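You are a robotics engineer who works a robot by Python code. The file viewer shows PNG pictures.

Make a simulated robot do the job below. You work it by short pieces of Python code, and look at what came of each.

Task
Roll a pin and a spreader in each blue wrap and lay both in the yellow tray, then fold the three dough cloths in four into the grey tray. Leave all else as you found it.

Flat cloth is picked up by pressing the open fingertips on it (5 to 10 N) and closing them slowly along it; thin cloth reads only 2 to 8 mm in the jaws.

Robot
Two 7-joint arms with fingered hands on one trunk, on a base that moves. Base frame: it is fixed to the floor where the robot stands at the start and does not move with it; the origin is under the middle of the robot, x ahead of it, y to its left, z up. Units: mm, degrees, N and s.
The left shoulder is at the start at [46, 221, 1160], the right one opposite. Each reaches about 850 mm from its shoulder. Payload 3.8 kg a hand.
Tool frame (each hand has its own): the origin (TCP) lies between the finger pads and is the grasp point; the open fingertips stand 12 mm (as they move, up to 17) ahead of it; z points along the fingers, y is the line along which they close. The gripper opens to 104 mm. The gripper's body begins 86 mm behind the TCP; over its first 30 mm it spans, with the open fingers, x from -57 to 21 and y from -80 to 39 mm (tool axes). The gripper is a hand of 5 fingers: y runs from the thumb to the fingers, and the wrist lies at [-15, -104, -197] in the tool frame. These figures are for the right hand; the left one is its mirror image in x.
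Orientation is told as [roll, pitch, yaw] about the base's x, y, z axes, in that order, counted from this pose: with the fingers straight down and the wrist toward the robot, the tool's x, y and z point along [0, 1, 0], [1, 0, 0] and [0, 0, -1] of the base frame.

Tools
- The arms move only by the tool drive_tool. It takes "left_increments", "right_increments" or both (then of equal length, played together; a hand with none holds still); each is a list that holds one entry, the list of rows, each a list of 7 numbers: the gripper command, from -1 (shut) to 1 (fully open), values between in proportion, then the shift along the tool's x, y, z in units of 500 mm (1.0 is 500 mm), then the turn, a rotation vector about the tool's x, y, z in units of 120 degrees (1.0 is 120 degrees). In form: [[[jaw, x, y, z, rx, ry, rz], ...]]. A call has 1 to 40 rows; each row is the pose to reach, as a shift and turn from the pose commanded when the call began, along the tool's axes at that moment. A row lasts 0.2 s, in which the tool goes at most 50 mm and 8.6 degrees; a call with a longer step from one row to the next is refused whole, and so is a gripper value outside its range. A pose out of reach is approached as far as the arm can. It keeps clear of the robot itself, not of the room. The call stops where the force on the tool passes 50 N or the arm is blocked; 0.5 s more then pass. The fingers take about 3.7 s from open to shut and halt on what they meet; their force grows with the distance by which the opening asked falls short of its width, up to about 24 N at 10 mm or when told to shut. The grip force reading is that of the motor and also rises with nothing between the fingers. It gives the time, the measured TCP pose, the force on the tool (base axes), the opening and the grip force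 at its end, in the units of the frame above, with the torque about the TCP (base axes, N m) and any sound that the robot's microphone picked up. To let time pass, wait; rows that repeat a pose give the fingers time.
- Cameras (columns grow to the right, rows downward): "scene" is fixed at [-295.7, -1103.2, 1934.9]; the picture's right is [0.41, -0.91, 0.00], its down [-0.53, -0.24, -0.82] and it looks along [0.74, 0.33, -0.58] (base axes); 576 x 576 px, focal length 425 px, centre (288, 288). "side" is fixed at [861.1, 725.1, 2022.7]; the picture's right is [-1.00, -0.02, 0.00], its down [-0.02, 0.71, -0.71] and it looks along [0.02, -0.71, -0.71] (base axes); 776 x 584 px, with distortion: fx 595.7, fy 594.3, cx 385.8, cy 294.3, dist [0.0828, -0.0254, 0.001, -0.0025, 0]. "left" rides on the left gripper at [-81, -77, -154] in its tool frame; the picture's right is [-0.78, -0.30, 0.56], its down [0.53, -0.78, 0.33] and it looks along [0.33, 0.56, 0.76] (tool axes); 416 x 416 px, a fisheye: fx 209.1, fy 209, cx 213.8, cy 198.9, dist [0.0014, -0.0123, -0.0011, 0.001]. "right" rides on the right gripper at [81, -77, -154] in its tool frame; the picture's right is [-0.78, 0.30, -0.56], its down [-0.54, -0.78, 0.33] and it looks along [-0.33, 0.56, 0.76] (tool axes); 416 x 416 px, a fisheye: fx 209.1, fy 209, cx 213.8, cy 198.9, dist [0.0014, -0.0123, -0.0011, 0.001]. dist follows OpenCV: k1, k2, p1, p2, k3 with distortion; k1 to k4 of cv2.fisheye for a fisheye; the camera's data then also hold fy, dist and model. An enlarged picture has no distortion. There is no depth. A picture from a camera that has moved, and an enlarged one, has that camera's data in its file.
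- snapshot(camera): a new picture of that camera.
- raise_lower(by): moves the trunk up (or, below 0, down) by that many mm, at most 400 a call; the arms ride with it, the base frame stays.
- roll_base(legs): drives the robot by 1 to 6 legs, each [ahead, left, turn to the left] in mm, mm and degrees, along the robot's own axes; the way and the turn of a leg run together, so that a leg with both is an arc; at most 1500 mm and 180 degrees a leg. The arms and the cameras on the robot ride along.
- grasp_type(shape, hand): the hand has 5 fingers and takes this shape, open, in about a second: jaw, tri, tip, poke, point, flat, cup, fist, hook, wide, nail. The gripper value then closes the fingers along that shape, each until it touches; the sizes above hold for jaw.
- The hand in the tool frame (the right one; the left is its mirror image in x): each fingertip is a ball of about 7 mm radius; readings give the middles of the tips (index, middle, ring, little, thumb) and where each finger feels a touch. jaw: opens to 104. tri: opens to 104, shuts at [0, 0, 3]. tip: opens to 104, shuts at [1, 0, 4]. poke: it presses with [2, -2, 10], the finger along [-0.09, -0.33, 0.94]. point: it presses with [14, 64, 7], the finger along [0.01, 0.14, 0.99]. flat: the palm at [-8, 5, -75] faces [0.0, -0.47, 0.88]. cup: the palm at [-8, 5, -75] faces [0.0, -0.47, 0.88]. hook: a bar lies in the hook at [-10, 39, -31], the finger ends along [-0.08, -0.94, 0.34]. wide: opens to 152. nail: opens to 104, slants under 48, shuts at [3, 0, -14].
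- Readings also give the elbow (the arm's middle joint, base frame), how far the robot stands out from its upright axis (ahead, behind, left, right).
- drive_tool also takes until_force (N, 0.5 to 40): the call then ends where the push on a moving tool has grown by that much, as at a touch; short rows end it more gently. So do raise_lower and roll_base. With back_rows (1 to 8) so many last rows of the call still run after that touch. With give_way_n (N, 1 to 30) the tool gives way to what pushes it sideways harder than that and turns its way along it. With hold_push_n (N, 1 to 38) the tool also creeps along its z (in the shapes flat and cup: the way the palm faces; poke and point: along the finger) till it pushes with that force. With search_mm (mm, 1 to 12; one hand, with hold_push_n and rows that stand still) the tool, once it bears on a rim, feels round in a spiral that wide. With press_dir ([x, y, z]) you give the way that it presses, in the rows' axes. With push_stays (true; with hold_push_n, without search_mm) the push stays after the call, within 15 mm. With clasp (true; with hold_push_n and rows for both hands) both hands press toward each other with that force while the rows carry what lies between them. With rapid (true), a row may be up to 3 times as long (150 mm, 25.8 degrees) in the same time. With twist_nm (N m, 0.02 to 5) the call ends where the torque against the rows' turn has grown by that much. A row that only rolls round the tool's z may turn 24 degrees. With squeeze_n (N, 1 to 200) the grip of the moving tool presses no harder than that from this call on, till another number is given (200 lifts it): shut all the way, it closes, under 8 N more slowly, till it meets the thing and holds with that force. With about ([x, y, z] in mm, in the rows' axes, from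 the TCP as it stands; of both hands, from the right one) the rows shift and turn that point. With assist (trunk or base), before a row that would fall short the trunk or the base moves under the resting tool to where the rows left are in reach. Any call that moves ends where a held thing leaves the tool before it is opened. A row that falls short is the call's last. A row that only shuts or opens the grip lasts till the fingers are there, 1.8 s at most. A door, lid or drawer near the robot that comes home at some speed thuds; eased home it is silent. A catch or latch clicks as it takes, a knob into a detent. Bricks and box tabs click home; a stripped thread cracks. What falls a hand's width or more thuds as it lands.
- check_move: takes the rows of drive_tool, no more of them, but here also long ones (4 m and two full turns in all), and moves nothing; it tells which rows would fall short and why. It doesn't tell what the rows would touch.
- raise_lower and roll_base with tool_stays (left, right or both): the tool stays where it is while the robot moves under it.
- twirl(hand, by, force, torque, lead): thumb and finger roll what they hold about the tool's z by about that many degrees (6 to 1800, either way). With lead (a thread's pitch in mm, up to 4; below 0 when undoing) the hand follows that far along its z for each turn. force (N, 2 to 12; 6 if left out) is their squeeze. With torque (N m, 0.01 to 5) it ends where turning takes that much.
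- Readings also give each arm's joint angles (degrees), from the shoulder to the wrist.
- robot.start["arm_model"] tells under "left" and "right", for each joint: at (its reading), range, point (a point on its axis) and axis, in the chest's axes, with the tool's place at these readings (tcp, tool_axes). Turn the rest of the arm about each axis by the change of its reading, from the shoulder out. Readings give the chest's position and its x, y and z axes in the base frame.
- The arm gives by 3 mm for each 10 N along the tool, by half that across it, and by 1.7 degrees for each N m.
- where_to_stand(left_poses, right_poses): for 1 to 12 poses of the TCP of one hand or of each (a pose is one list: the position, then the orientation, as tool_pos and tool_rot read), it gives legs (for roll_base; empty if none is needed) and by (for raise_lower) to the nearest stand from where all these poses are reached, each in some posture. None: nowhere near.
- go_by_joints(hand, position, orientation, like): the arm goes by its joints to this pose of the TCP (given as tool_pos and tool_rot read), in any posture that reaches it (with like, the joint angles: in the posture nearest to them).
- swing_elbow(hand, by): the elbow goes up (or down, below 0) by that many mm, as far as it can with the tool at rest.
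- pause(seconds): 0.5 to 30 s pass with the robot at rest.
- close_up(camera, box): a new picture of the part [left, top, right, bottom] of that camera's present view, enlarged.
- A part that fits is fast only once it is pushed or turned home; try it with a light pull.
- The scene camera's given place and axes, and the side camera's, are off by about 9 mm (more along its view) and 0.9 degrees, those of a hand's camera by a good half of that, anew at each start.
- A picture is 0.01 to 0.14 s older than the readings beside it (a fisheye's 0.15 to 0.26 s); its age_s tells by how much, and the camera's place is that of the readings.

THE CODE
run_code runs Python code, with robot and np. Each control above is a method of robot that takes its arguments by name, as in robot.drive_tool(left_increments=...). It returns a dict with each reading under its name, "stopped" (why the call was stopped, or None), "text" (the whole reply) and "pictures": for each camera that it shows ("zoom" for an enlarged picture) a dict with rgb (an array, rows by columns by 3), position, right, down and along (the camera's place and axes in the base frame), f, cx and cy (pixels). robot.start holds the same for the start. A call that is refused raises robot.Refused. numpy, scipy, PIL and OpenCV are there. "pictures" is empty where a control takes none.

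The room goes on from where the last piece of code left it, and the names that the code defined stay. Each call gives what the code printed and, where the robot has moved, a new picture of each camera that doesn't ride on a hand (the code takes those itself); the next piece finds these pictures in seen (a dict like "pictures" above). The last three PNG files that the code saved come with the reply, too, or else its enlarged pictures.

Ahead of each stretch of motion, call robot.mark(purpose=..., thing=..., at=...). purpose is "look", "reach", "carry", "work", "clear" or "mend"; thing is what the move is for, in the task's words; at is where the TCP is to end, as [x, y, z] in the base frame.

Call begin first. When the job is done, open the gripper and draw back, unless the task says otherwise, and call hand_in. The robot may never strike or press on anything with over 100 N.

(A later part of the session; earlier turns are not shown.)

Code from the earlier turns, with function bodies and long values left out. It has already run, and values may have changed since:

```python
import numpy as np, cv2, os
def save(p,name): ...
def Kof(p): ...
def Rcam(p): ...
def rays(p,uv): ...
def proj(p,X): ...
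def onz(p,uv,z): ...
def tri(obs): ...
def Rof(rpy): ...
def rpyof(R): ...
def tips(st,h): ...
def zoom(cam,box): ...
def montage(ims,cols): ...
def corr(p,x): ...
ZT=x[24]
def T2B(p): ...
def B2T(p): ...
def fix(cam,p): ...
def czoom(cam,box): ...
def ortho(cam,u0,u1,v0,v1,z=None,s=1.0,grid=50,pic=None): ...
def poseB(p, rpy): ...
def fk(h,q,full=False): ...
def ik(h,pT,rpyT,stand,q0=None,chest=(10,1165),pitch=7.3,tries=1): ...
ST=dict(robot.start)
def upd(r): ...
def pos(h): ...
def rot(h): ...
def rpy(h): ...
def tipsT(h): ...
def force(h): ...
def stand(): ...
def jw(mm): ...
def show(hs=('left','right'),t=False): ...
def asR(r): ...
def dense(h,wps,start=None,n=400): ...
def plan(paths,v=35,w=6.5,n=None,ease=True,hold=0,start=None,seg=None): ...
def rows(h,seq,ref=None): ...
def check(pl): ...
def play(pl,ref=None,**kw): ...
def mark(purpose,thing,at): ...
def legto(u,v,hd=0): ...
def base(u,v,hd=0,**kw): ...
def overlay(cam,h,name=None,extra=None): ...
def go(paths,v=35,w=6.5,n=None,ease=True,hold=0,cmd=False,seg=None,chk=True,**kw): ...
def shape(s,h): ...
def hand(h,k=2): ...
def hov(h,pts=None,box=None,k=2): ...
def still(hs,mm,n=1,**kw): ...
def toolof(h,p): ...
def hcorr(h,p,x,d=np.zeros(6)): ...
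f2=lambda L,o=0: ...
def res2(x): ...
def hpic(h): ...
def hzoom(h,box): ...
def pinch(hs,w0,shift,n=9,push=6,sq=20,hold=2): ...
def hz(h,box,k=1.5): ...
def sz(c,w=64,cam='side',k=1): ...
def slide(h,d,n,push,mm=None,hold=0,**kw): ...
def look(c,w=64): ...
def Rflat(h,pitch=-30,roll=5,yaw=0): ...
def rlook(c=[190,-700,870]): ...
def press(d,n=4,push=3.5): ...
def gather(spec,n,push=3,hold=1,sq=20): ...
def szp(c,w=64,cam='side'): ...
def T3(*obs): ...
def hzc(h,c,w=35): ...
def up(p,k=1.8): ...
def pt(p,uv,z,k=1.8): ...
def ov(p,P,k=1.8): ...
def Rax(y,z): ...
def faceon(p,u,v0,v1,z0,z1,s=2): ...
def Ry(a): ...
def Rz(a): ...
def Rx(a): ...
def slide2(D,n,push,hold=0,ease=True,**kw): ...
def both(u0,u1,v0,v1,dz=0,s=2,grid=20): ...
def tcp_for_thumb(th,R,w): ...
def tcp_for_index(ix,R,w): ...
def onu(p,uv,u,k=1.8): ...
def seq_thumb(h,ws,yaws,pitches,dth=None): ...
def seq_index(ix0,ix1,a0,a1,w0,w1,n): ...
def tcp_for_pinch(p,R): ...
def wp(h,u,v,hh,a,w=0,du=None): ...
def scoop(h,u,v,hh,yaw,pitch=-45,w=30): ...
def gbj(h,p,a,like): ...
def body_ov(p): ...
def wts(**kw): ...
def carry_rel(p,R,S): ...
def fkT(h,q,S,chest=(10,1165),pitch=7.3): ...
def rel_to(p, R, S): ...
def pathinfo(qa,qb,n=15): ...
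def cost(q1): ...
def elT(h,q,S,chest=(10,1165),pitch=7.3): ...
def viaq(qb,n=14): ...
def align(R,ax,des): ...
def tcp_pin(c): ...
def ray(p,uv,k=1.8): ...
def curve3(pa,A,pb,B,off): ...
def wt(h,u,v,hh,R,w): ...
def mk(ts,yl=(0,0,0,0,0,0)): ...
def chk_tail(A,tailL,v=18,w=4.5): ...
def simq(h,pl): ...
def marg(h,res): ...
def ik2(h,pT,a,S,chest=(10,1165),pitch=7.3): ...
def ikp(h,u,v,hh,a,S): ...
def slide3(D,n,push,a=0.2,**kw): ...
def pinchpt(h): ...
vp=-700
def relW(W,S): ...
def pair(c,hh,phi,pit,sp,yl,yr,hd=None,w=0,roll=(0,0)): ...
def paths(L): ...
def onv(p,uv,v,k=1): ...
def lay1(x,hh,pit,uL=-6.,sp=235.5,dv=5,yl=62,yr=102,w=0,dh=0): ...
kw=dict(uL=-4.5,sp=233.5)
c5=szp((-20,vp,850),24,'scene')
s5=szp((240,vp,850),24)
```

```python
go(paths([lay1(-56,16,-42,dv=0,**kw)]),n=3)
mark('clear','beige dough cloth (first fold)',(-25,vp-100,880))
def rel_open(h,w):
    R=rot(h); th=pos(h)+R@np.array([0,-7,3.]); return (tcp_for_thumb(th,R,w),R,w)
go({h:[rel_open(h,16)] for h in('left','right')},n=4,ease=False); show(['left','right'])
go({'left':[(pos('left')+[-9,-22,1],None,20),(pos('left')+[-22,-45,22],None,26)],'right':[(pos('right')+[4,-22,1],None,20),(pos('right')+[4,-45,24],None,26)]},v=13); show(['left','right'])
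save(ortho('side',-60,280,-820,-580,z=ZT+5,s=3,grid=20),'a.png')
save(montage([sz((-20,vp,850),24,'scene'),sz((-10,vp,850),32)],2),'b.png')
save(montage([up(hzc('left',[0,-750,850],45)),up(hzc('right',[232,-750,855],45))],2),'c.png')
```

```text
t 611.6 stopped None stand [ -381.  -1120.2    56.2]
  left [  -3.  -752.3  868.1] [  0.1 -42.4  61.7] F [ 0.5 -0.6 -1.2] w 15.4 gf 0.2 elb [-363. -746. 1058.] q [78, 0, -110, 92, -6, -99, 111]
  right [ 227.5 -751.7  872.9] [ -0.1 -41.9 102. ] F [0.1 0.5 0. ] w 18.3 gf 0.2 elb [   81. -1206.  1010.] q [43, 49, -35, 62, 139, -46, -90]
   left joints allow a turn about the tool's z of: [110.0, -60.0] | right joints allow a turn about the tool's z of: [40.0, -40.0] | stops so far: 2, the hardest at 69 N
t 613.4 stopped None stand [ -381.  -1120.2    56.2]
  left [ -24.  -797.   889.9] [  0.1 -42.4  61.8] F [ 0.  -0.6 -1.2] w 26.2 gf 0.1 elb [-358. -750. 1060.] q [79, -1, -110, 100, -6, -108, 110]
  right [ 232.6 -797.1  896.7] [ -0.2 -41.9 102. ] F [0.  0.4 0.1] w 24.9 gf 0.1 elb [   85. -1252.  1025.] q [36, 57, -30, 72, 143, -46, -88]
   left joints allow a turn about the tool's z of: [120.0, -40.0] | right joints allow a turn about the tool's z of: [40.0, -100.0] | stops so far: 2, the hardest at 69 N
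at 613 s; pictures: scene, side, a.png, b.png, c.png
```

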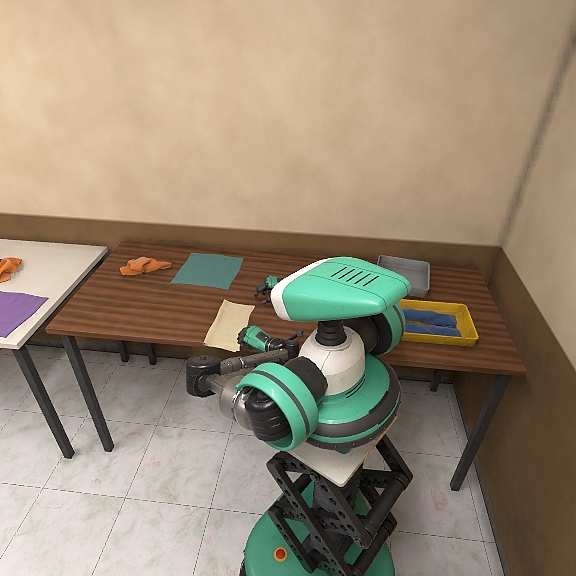

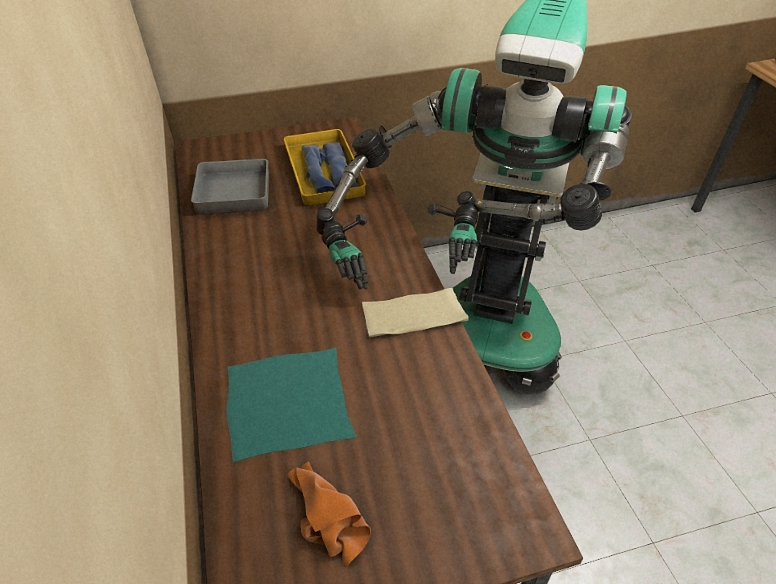

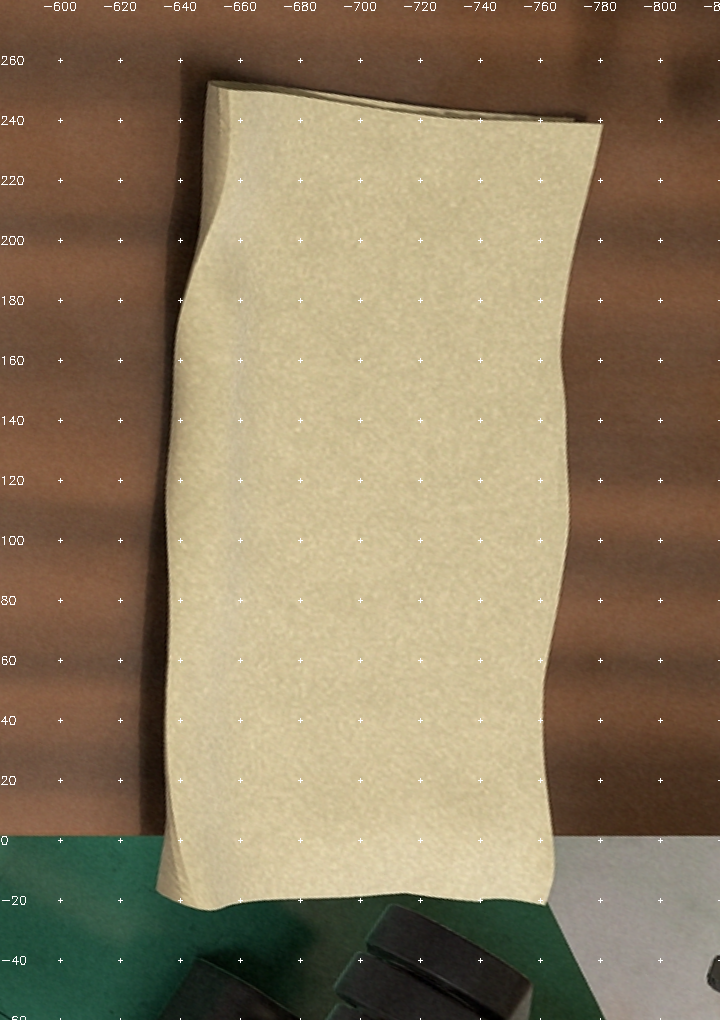

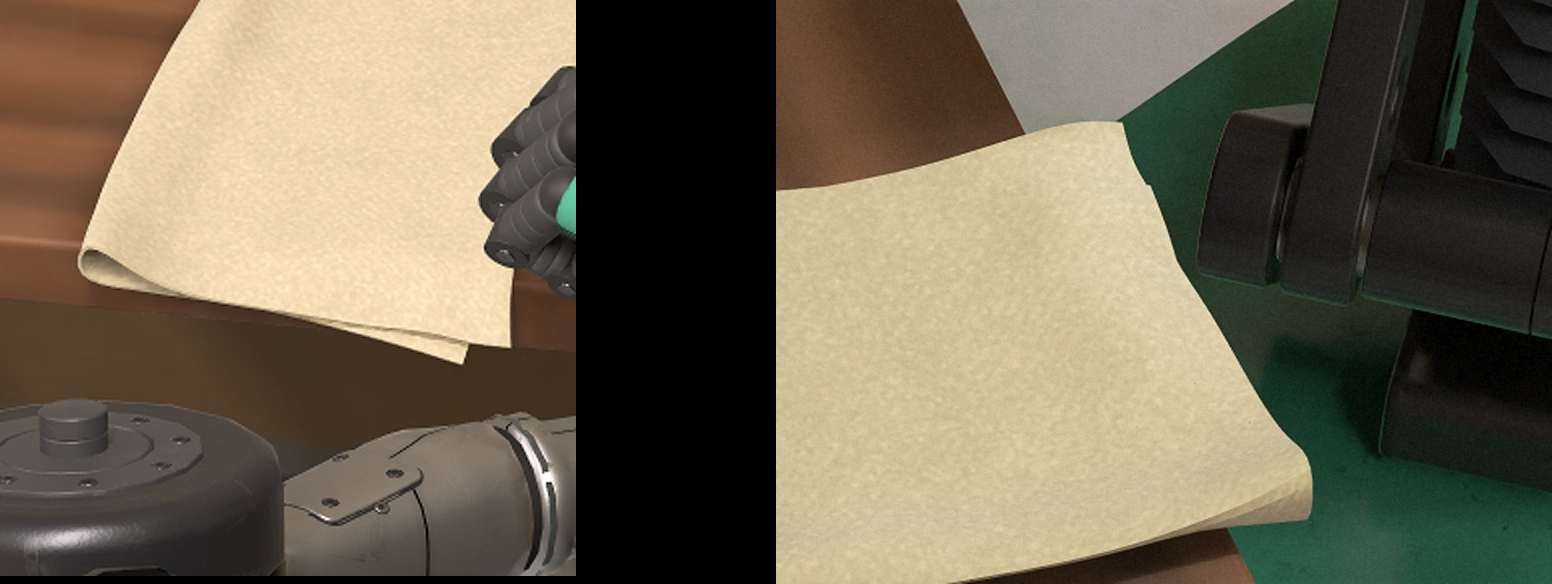

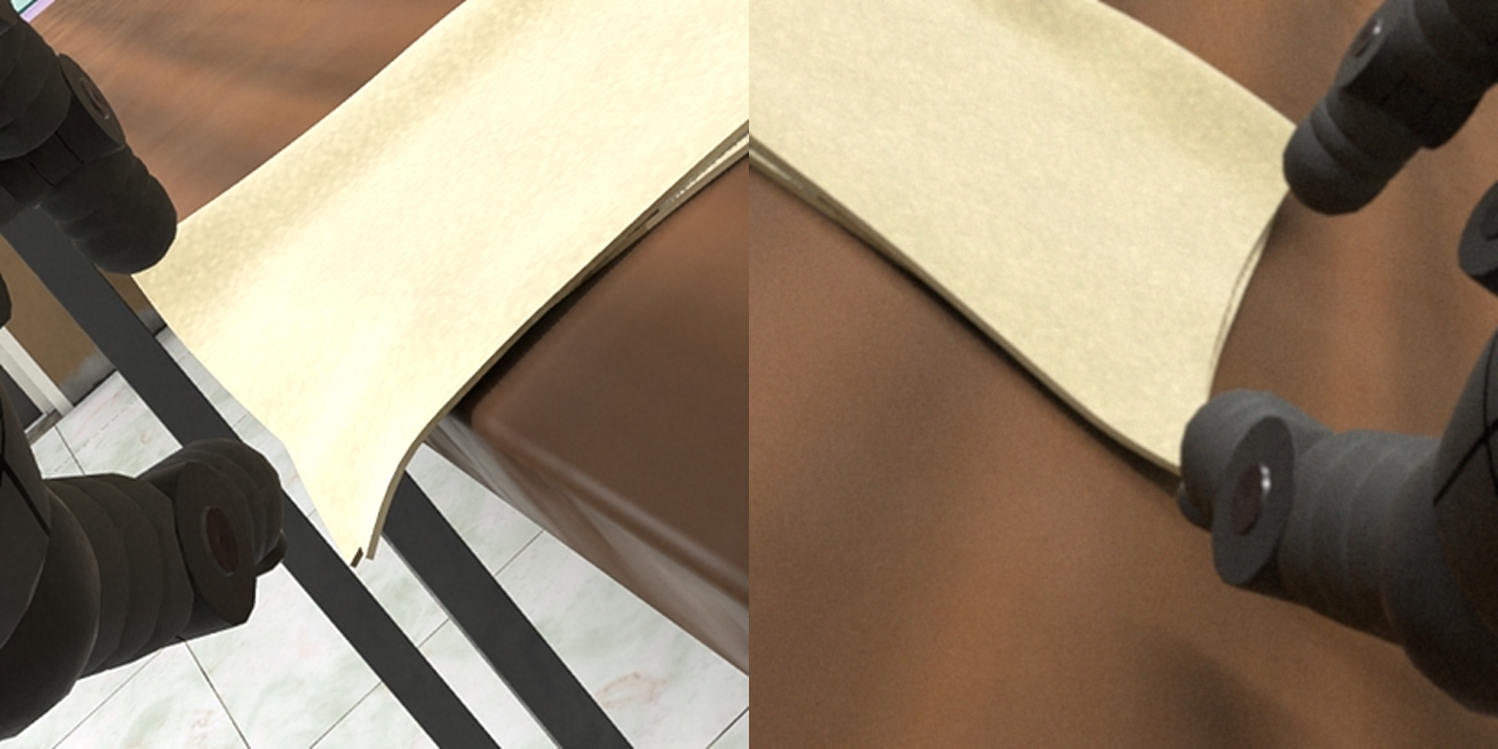

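```python
S2=(-455,-697,0.3); R0L=Rof((0,-45,-36)); R0R=Rof((0,-45,36))
mark('reach','beige dough cloth (folded end)',(0,-650,848))
tl=wt('left',-50,-636,28,R0L,29); tr=wt('right',-43,-757,28,R0R,29)
A={'left':[(pos('left')+[-70,15,12],(0,-43,45),29),(*carry_rel(tl[0],tl[1],S2),29)],'right':[(pos('right')+[-170,-30,14],(0,-43,97),29),(*carry_rel(tr[0],tr[1],S2),29)]}
go(A,v=36,w=6.5); show(['left','right'])
base(*S2); show(['left','right']); print(tipsT('left')[[0,4]].round(0),tipsT('right')[[0,4]].round(0))
pL=hzc('left',[0,-680,845],60); pR=hzc('right',[5,-715,850],60)
save(montage([up(pL),up(pR)],2),'a.png')
save(montage([ortho('left',-60,80,-790,-610,z=844,s=4,grid=10,pic=hpic('left')),ortho('right',-60,80,-790,-610,z=848,s=4,grid=10,pic=hpic('right'))],2),'b.png')
```

```text
t 616.9 stopped None stand [ -381.  -1120.2    56.2]
  left [-193.  -745.5  889.1] [ -0.3 -44.5  20.2] F [ 0.1 -1.2 -1.4] w 29.5 gf 0.1 elb [-665. -699. 1118.] q [87, 64, -126, 136, -52, -47, 118]
  right [-101.8 -800.7  894.1] [  0.1 -45.1  92.1] F [-0.2  0.2  0.1] w 27.5 gf 0.0 elb [   52. -1313.  1002.] q [13, 61, -48, 135, 142, 25, -99]
   left joints allow a turn about the tool's z of: [70.0, -120.0] | right joints allow a turn about the tool's z of: [110.0, -300.0] | stops so far: 2, the hardest at 69 N
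t 619.9 stopped None stand [-448.3 -696.8   -0.3]
  left [ -35.9 -645.1  890. ] [ -0.2 -45.  -36. ] F [-0.6 -0.8 -1.1] w 29.5 gf 0.1 elb [-258. -225. 1117.] q [87, 64, -126, 136, -53, -48, 119]
  right [ -30.4 -751.4  894.2] [  0.1 -45.2  35.9] F [ 0.2  0.3 -0.1] w 27.5 gf 0.1 elb [ -369. -1164.  1002.] q [13, 61, -48, 135, 142, 25, -99]
   stops so far: 2, the hardest at 69 N
[[ -22. -656.  902.]
 [ -47. -636.  871.]] [[ -17. -740.  907.]
 [ -40. -760.  877.]]
at 620 s; pictures: scene, side, a.png, b.png
```

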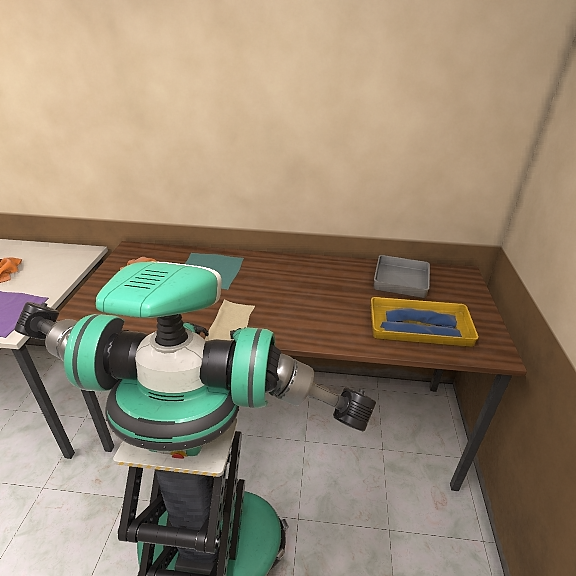

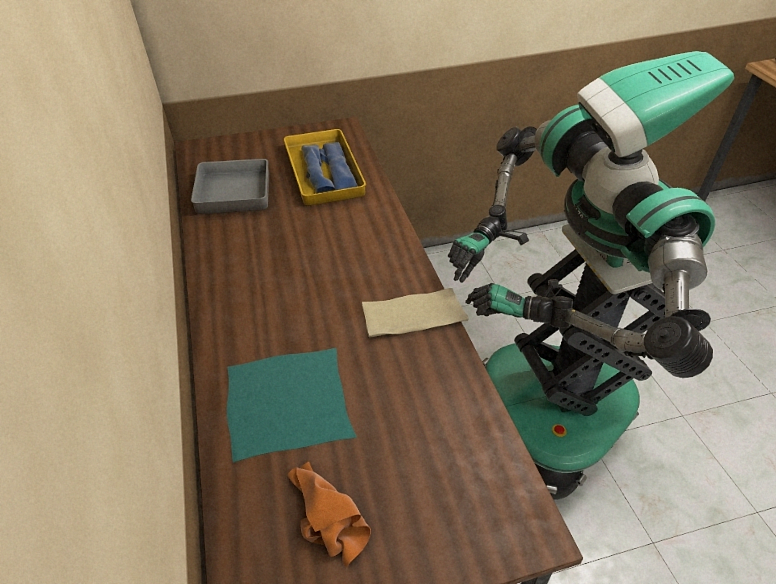

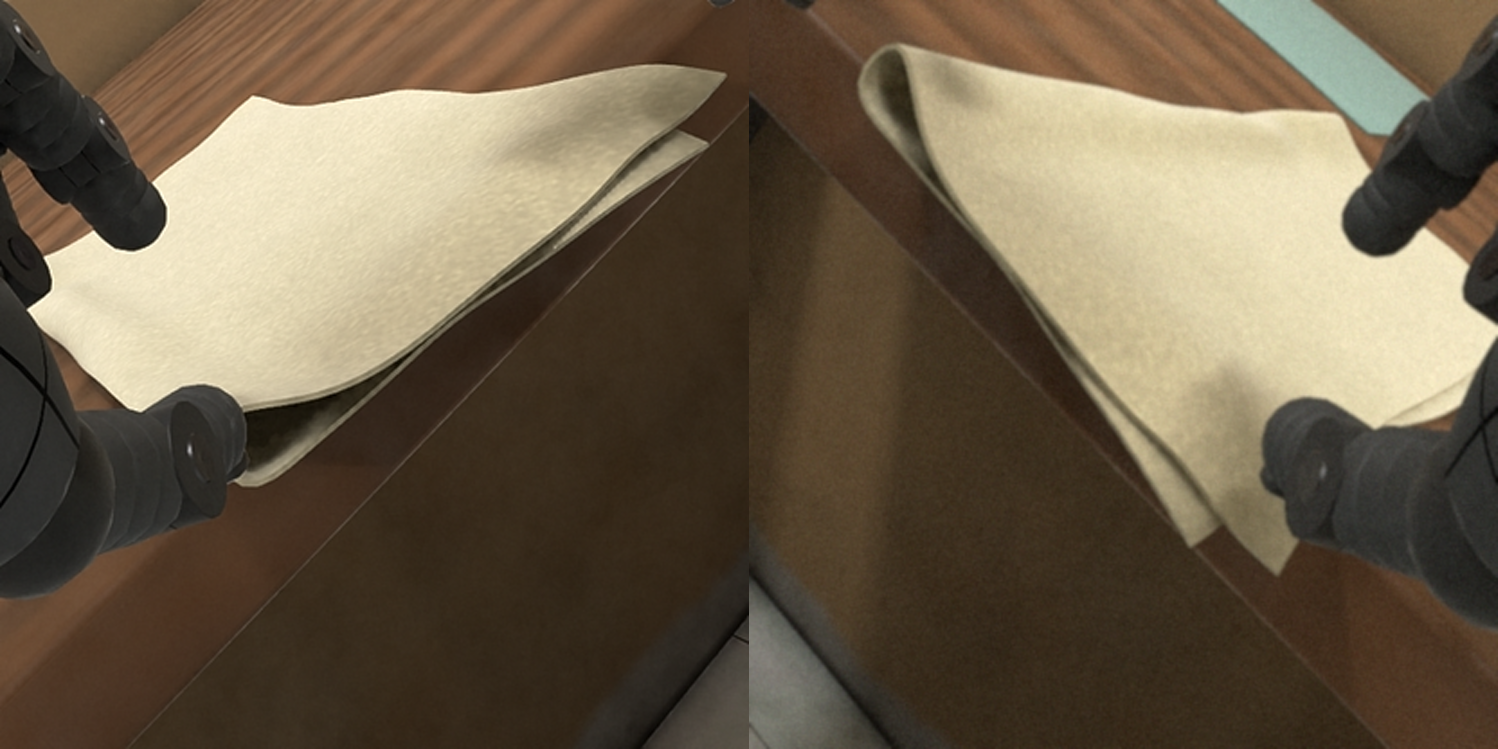

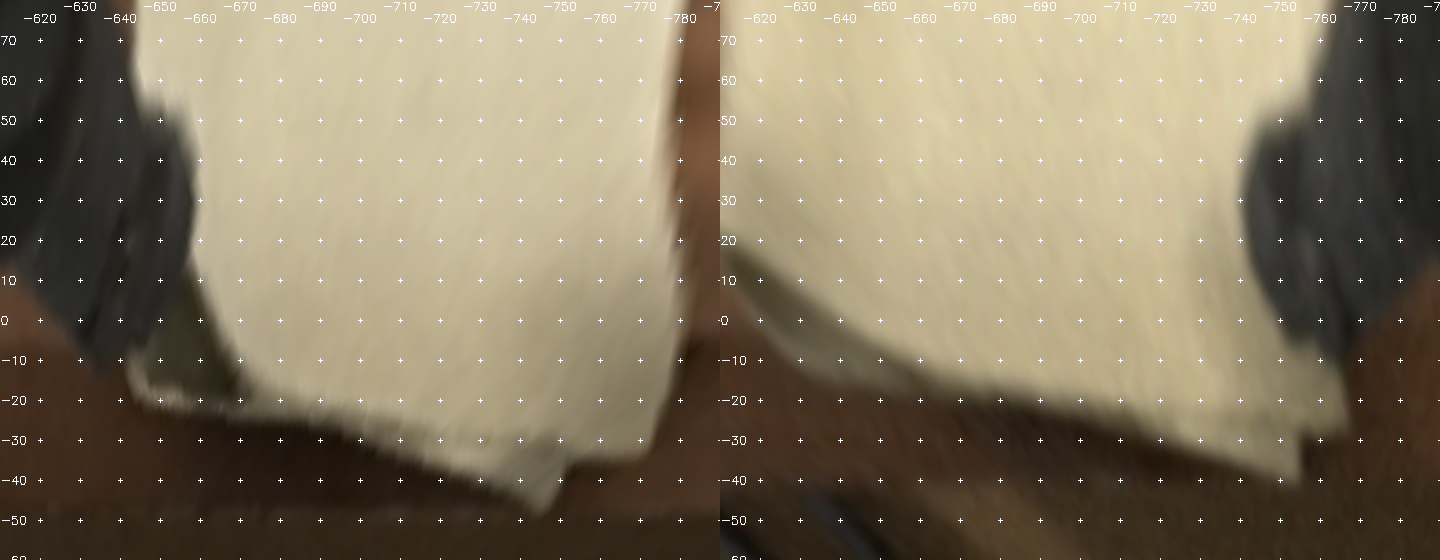

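```python
show(t=True)
save(robot.snapshot(camera='side')['pictures']['side'],'a.png')
save(montage([hpic('left')['rgb'],hpic('right')['rgb']],2),'b.png')
save(ortho('side',-150,720,-1700,0,s=0.9,grid=100),'c.png')
```

```text
t 619.9 stopped None stand [-448.3 -696.8   -0.3]
  left [ -35.9 -645.1  890. ] [ -0.2 -45.  -36. ] F [-0.6 -0.8 -1.1] w 29.5 gf 0.1 elb [-258. -225. 1117.] q [87, 64, -126, 136, -53, -48, 119]
    tips [[-21.8, -656.1, 902.3], [-60.8, -616.8, 920.2], [-57.2, -598.7, 924.8], [-54.2, -587.0, 928.1], [-47.0, -636.2, 871.3]]
  right [ -30.4 -751.4  894.2] [  0.1 -45.2  35.9] F [ 0.2  0.3 -0.1] w 27.5 gf 0.1 elb [ -369. -1164.  1002.] q [13, 61, -48, 135, 142, 25, -99]
    tips [[-16.6, -740.4, 907.0], [-54.3, -780.3, 923.8], [-51.7, -797.2, 927.9], [-49.0, -810.2, 932.0], [-40.4, -759.7, 876.7]]
   stops so far: 2, the hardest at 69 N
at 620 s; pictures: a.png, b.png, c.png
```

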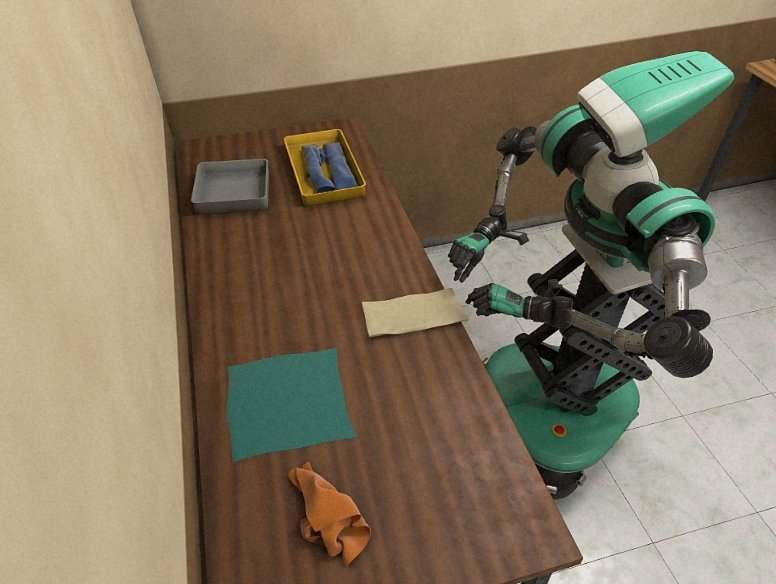

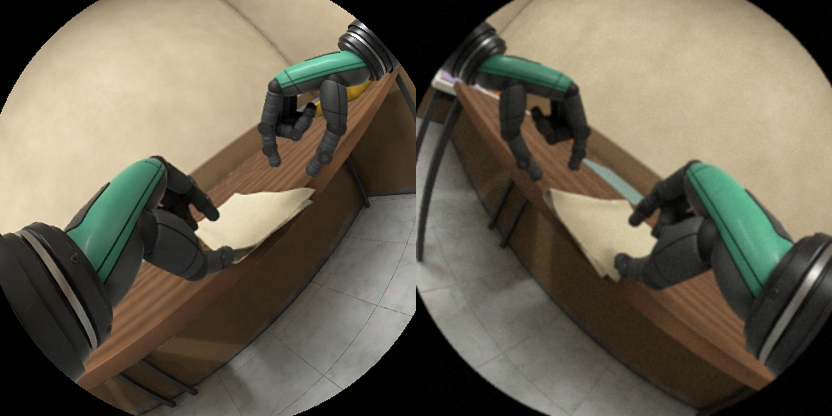

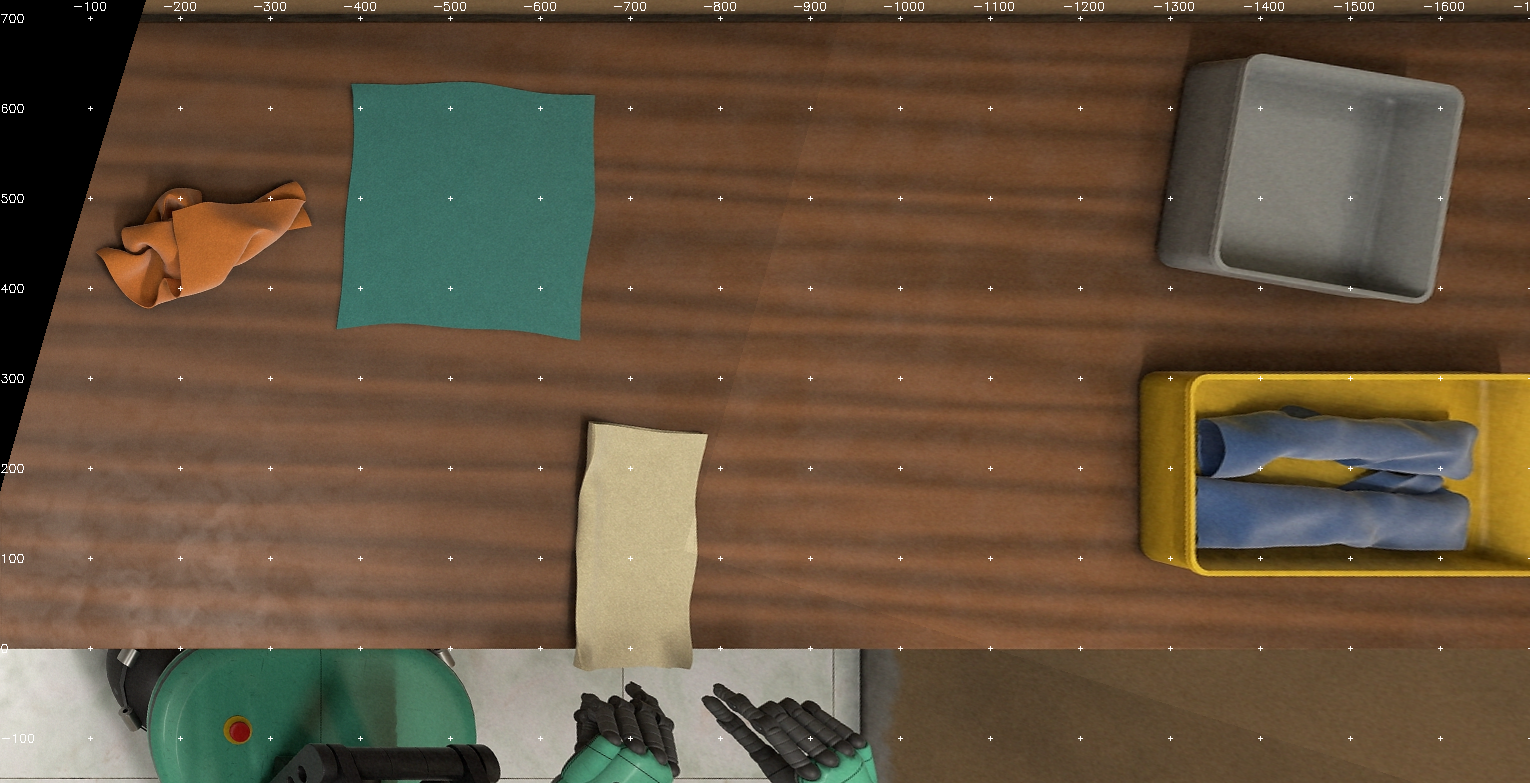

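```python
pL=hzc('left',[-5,-690,845],55); pR=hzc('right',[0,-705,850],55)
save(montage([up(pL),up(pR)],2),'a.png')
save(montage([sz((-20,-700,850),24,'scene'),sz((-10,-700,850),32)],2),'b.png')
A={'left':[wt('left',-44,-637,8,R0L,29),wt('left',-42,-639,-14,R0L,29),wt('left',-13,-648,-15,R0L,29)],
   'right':[wt('right',-37,-758,6,R0R,29),wt('right',-35,-756,-24,R0R,29),wt('right',-6,-746,-24,R0R,29)]}
print(check(plan(A))[:600])
```

```text
every row is in reach
left fingertips at the last pose, as now bent (base frame): [[700.0, -385.0, 856.0], [652.0, -360.0, 875.0], [649.0, -341.0, 879.0], [648.0, -329.0, 883.0], [671.0, -375.0, 827.0]]
right fingertips at the last pose, as now bent (base frame): [[726.0, -442.0, 853.0], [701.0, -490.0, 872.0], [709.0, -506.0, 875.0], [715.0, -518.0, 880.0], [708.0, -467.0, 824.0]]
at 620 s; pictures: scene, side, a.png, b.png
```

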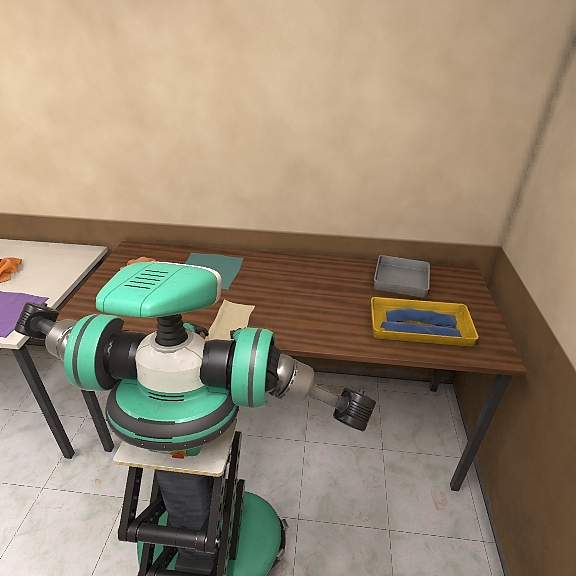

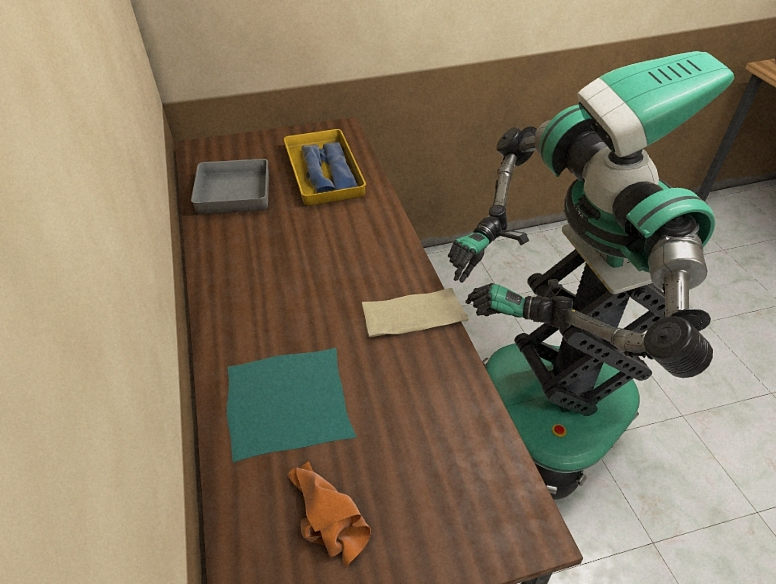

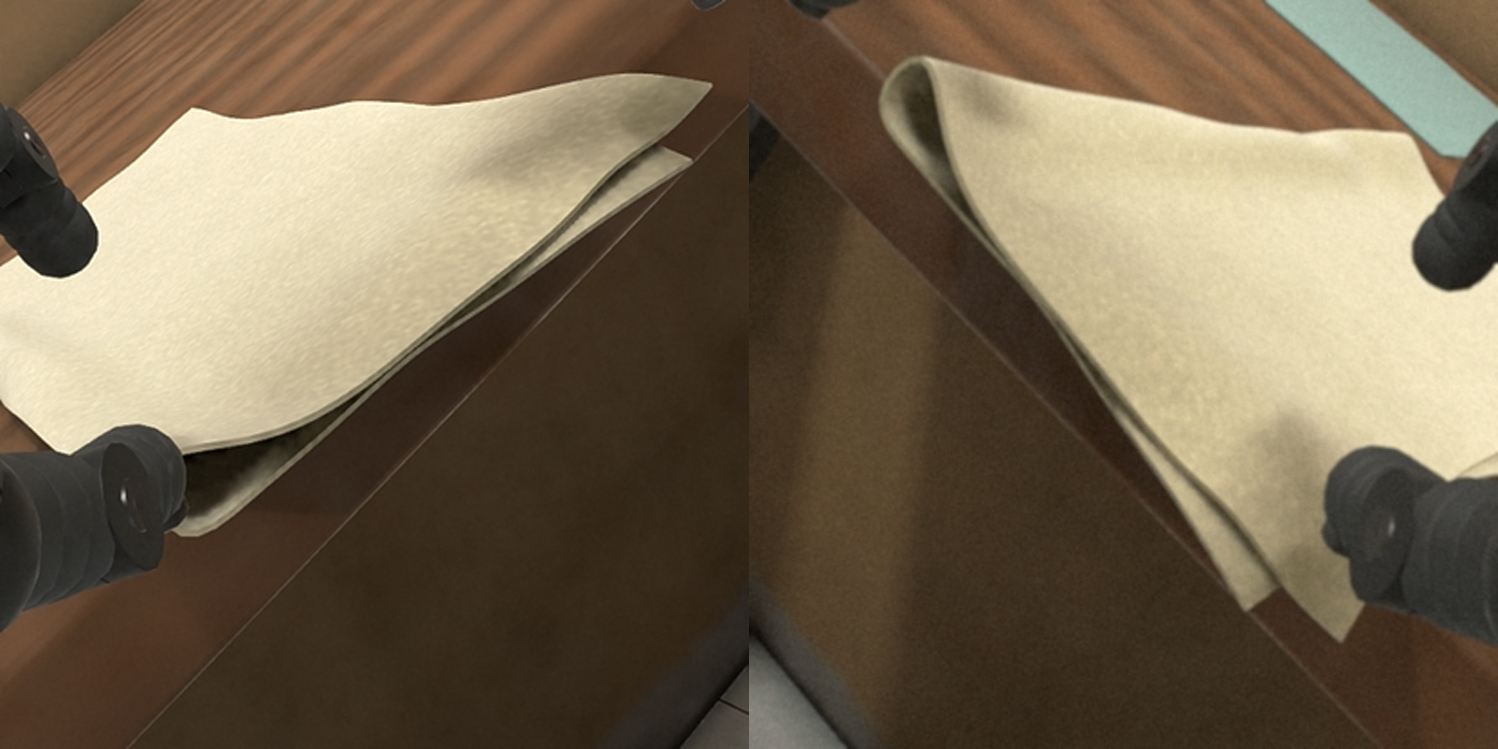

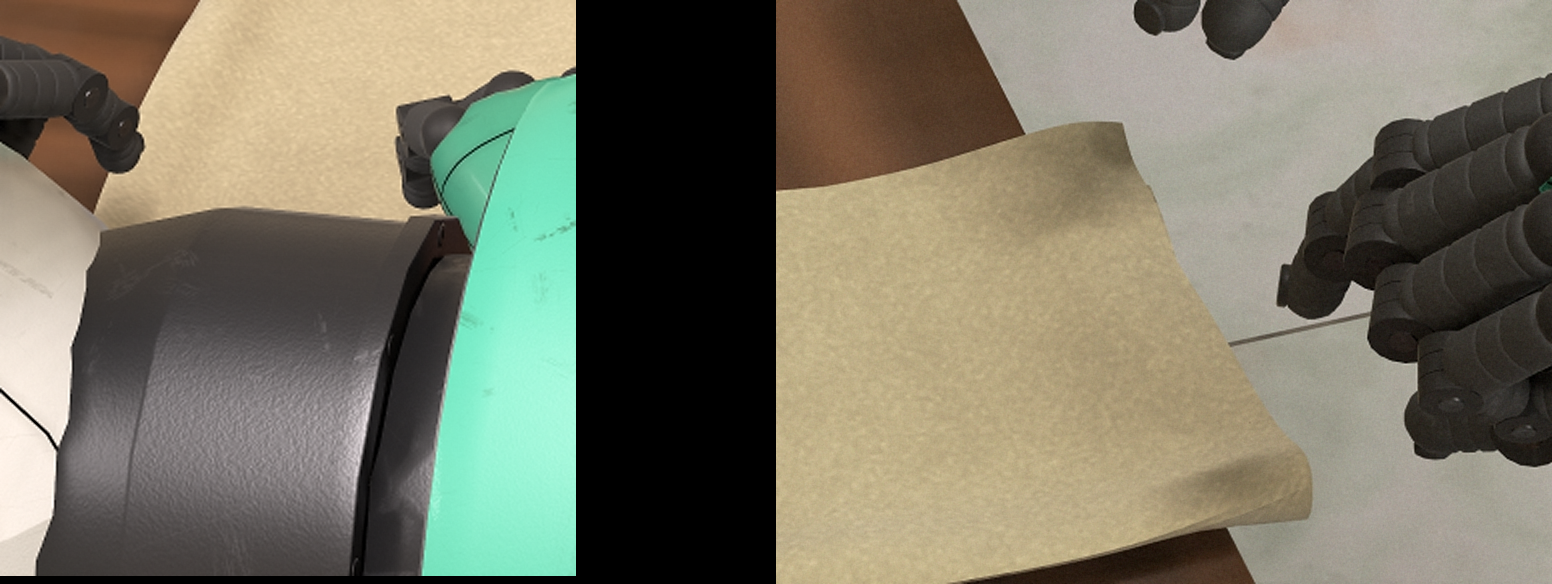

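```python
Ct=np.array([520.,-1409]); hdT=-9.8; Ft=np.array([np.cos(np.radians(hdT)),np.sin(np.radians(hdT))]); Lt=np.array([-Ft[1],Ft[0]])
St=(-225,-1280,-9.8)
def lay2(x,hh,pit,sp=98,y=0,yl=-32,yr=32,w=0):
    return pair(Ct+Ft*x+Lt*y,hh,hdT,pit,sp,yl,yr,hd=hdT,w=w)
cs,_=carry_rel(np.r_[Ct+Ft*-67,0],(0,0,0),St); print(cs)
c0=np.array([-9.,-697.])
L=[pair(c0,5,0,-45,98,-36,36),pair(c0+[22,0],60,0,-42,98,-35,35),pair(c0+[80,-4],160,0,-36,98,-33,33),pair(c0+[170,-6],270,0,-32,98,-32,32),pair(cs[:2],335,0,-30,98,-32,32)]
PROF2=[(-67,290,-30),(-30,235,-33),(40,160,-40),(75,135,-40),(20,90,-32),(-55,20,-25)]
A=paths(L)
for h in A: A[h]=A[h]+relW([lay2(*p)[h] for p in PROF2],St)
print(check(plan(A))[:900])
for p in PROF2:
    print(p,[ik2(h,lay2(*p)[h][0],lay2(*p)[h][1],St)[:2] for h in('left','right')])
```

```text
[ 240.8  -700.28    0.  ]
left hand would fall short: row 22 (row 22: joint 3 at its end (1 is at the shoulder); short by 6.0 mm and 0.0 degrees; another posture of the arm reaches the last pose; with assist the robot looks for a place from which the rows are in reach)
right hand would fall short: row 8, 9, 10, 11, 12, 13, 22 (row 8: joint 3, 5 at its end (1 is at the shoulder); short by 24.0 mm and 2.0 degrees; another posture of the arm reaches the last pose; with assist the robot looks for a place from which the rows are in reach)
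left fingertips at the last pose, as now bent (base frame): [[946.0, -305.0, 871.0], [905.0, -286.0, 906.0], [903.0, -268.0, 913.0], [903.0, -256.0, 918.0], [908.0, -295.0, 854.0]]
right fingertips at the last pose, as now bent (base frame): [[976.0, -376.0, 877.0], [954.0, -415.0, 913.0], [962.0, -430.0, 919.0], [968.0, -441.0, 924.0], [951.0, -406.0, 860.0]]
(-67, 290, -30) [(0.0, array([ 74.,  23., -37.,  85.,  49., -60.,   7.])), (0.0, array([ 89.,  32., -60.,  82.,  62., -48.,  16.]))]
(-30, 235, -33) [(0.0, array([ 65.,  14., -27.,  77.,  43., -54.,  -5.])), (0.0, array([ 76.,  25., -49.,  74.,  56., -43.,   5.]))]
(40, 160, -40) [(0.0, array([ 63.,  -3.,  -5.,  52.,  45., -40., -41.])), (0.0, array([ 70.,   9., -33.,  47.,  64., -30., -31.]))]
(75, 135, -40) [(0.1, array([ 80.,  -4.,  -3.,  16.,  67., -29., -68.])), (5.5, array([ 86.,   0., -61.,  11., 131., -23., -75.]))]
(20, 90, -32) [(0.0, array([ 59.,  -1., -11.,  52.,  42., -41., -35.])), (0.0, array([ 68.,  12., -42.,  48.,  63., -30., -23.]))]
(-55, 20, -25) [(0.0, array([ 44.,   6., -20.,  72.,  36., -45., -20.])), (0.0, array([ 58.,  23., -51.,  70.,  49., -32.,   1.]))]
at 620 s; pictures: scene, side
```

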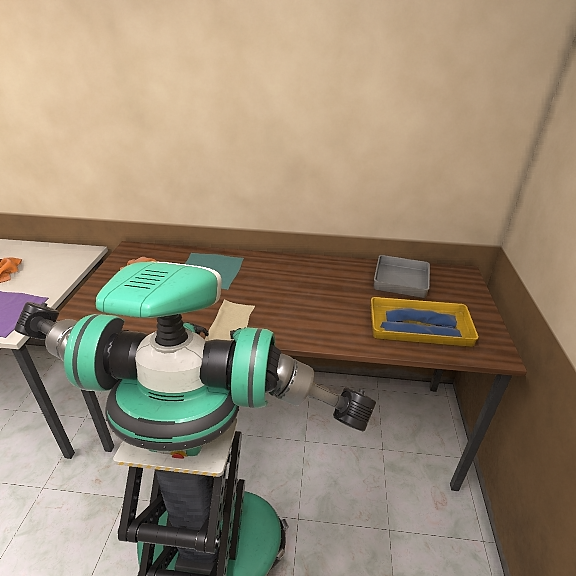

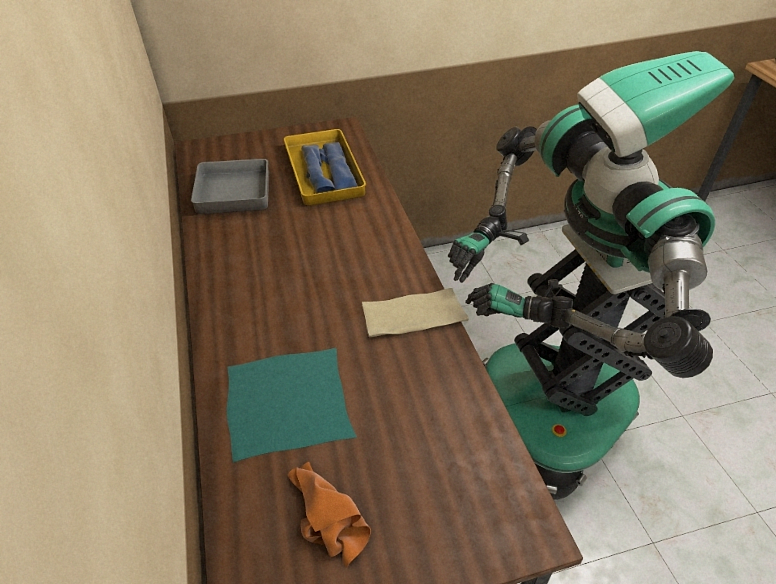

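```python
import re
def short(t):
    out=[]
    for l in t.split('\n'):
        if 'fall short' in l: out.append(re.sub(r'\(1 is at the shoulder\)|; another posture.*|; with assist.*','',l)[:170])
    return out or ['ok']
print([l for l in ST['text'].split('\n') if 'trunk' in l or 'chest' in l])
PROF2=[(-67,290,-30),(-30,235,-33),(30,165,-38),(55,135,-38),(10,90,-32),(-55,20,-25)]
for yr1,p1 in [(36,-36),(20,-36),(50,-36),(36,-55),(20,-55),(50,-55),(36,-20),(20,-20),(50,-20)]:
    L=[pair(c0,5,0,-45,98,-36,36),pair(c0+[22,0],60,0,(-45*2+p1)/3,98,-35,(72+yr1)/3),pair(c0+[80,-4],160,0,p1,98,-33,yr1),pair(c0+[170,-6],270,0,p1,98,-32,yr1),pair(cs[:2],335,0,-30,98,-32,32)]
    A=paths(L)
    for h in A: A[h]=A[h]+relW([lay2(*p)[h] for p in PROF2],St)
    print(yr1,p1,short(check(plan(A))))
```

```text
['trunk travel left (down, up): [-238.0, 218.0]', 'chest position: [274.8, -551.9, 1165.8]', 'chest axes: [[0.9486, 0.2904, -0.1256], [-0.2926, 0.9562, 0.0013], [0.1204, 0.0355, 0.9921]]']
36 -36 ['ok']
20 -36 ['right hand would fall short: row 6, 7, 8, 9, 10, 11, 12, 13, 14, 15, 16, 17, 18 (row 6: joint 5 at its end ; short by 19.0 mm and 2.0 degrees']
50 -36 ['ok']
36 -55 ['ok']
20 -55 ['right hand would fall short: row 10, 11, 12, 13, 14, 15, 16, 17, 18, 19 (row 10: joint 5 at its end ; short by 7.0 mm and 0.0 degrees']
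50 -55 ['ok']
36 -20 ['right hand would fall short: row 6, 7, 8, 9, 10, 11, 12, 13 (row 6: joint 3, 5 at its end ; short by 24.0 mm and 4.0 degrees']
20 -20 ['right hand would fall short: row 5, 6, 7, 8, 9, 10, 11, 12, 13, 14, 15, 16, 17 (row 5: joint 5 at its end ; short by 30.0 mm and 5.0 degrees']
50 -20 ['ok']
at 620 s; pictures: scene, side
```

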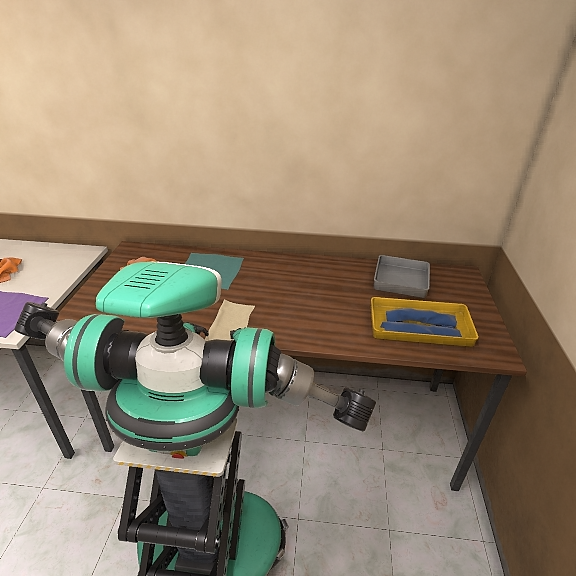

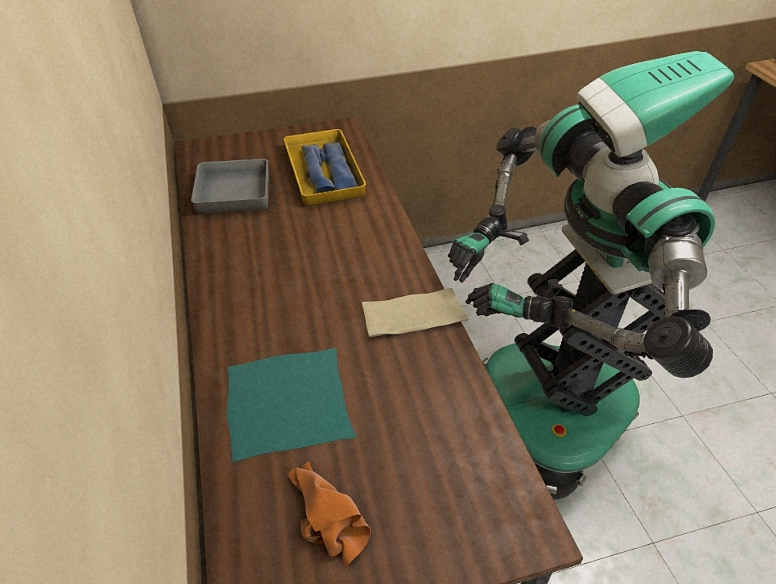

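```python
mark('reach','beige dough cloth (folded end)',(-9,-648,848))
A={'left':[wt('left',-44,-637,8,R0L,34),wt('left',-41,-640,-13,R0L,38),wt('left',-14,-648,-15,R0L,38)],
   'right':[wt('right',-37,-758,6,R0R,38),wt('right',-34,-755,-22,R0R,44),wt('right',-6,-746,-24,R0R,44)]}
go(A,v=15,w=6.5); show(['left','right']); print(tipsT('left')[[0,4]].round(0),tipsT('right')[[0,4]].round(0))
pL=hzc('left',[-5,-690,845],60); pR=hzc('right',[0,-705,850],60)
save(montage([up(pL),up(pR)],2),'a.png')
save(montage([sz((-20,-700,850),24,'scene'),sz((-10,-700,850),32)],2),'b.png')
```

```text
t 622.0 stopped None stand [-448.3 -696.9   -0.2]
  left [  -0.8 -655.9  848.1] [ -0.5 -45.  -35.8] F [-0.8 -0.5 -1.3] w 38.1 gf 0.1 elb [-230. -250. 1094.] q [81, 56, -122, 124, -56, -48, 124]
  right [   8.6 -733.2  846.7] [  0.1 -45.1  36. ] F [ 0.3  0.4 -0.1] w 42.9 gf 0.0 elb [ -353. -1129.   964.] q [17, 50, -51, 122, 137, 20, -98]
   left joints allow a turn about the tool's z of: [90.0, -150.0] | right joints allow a turn about the tool's z of: [110.0, -290.0] | stops so far: 2, the hardest at 69 N
[[  16. -668.  864.]
 [ -15. -646.  827.]] [[  28. -720.  864.]
 [  -7. -744.  823.]]
at 622 s; pictures: scene, side, a.png, b.png
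```

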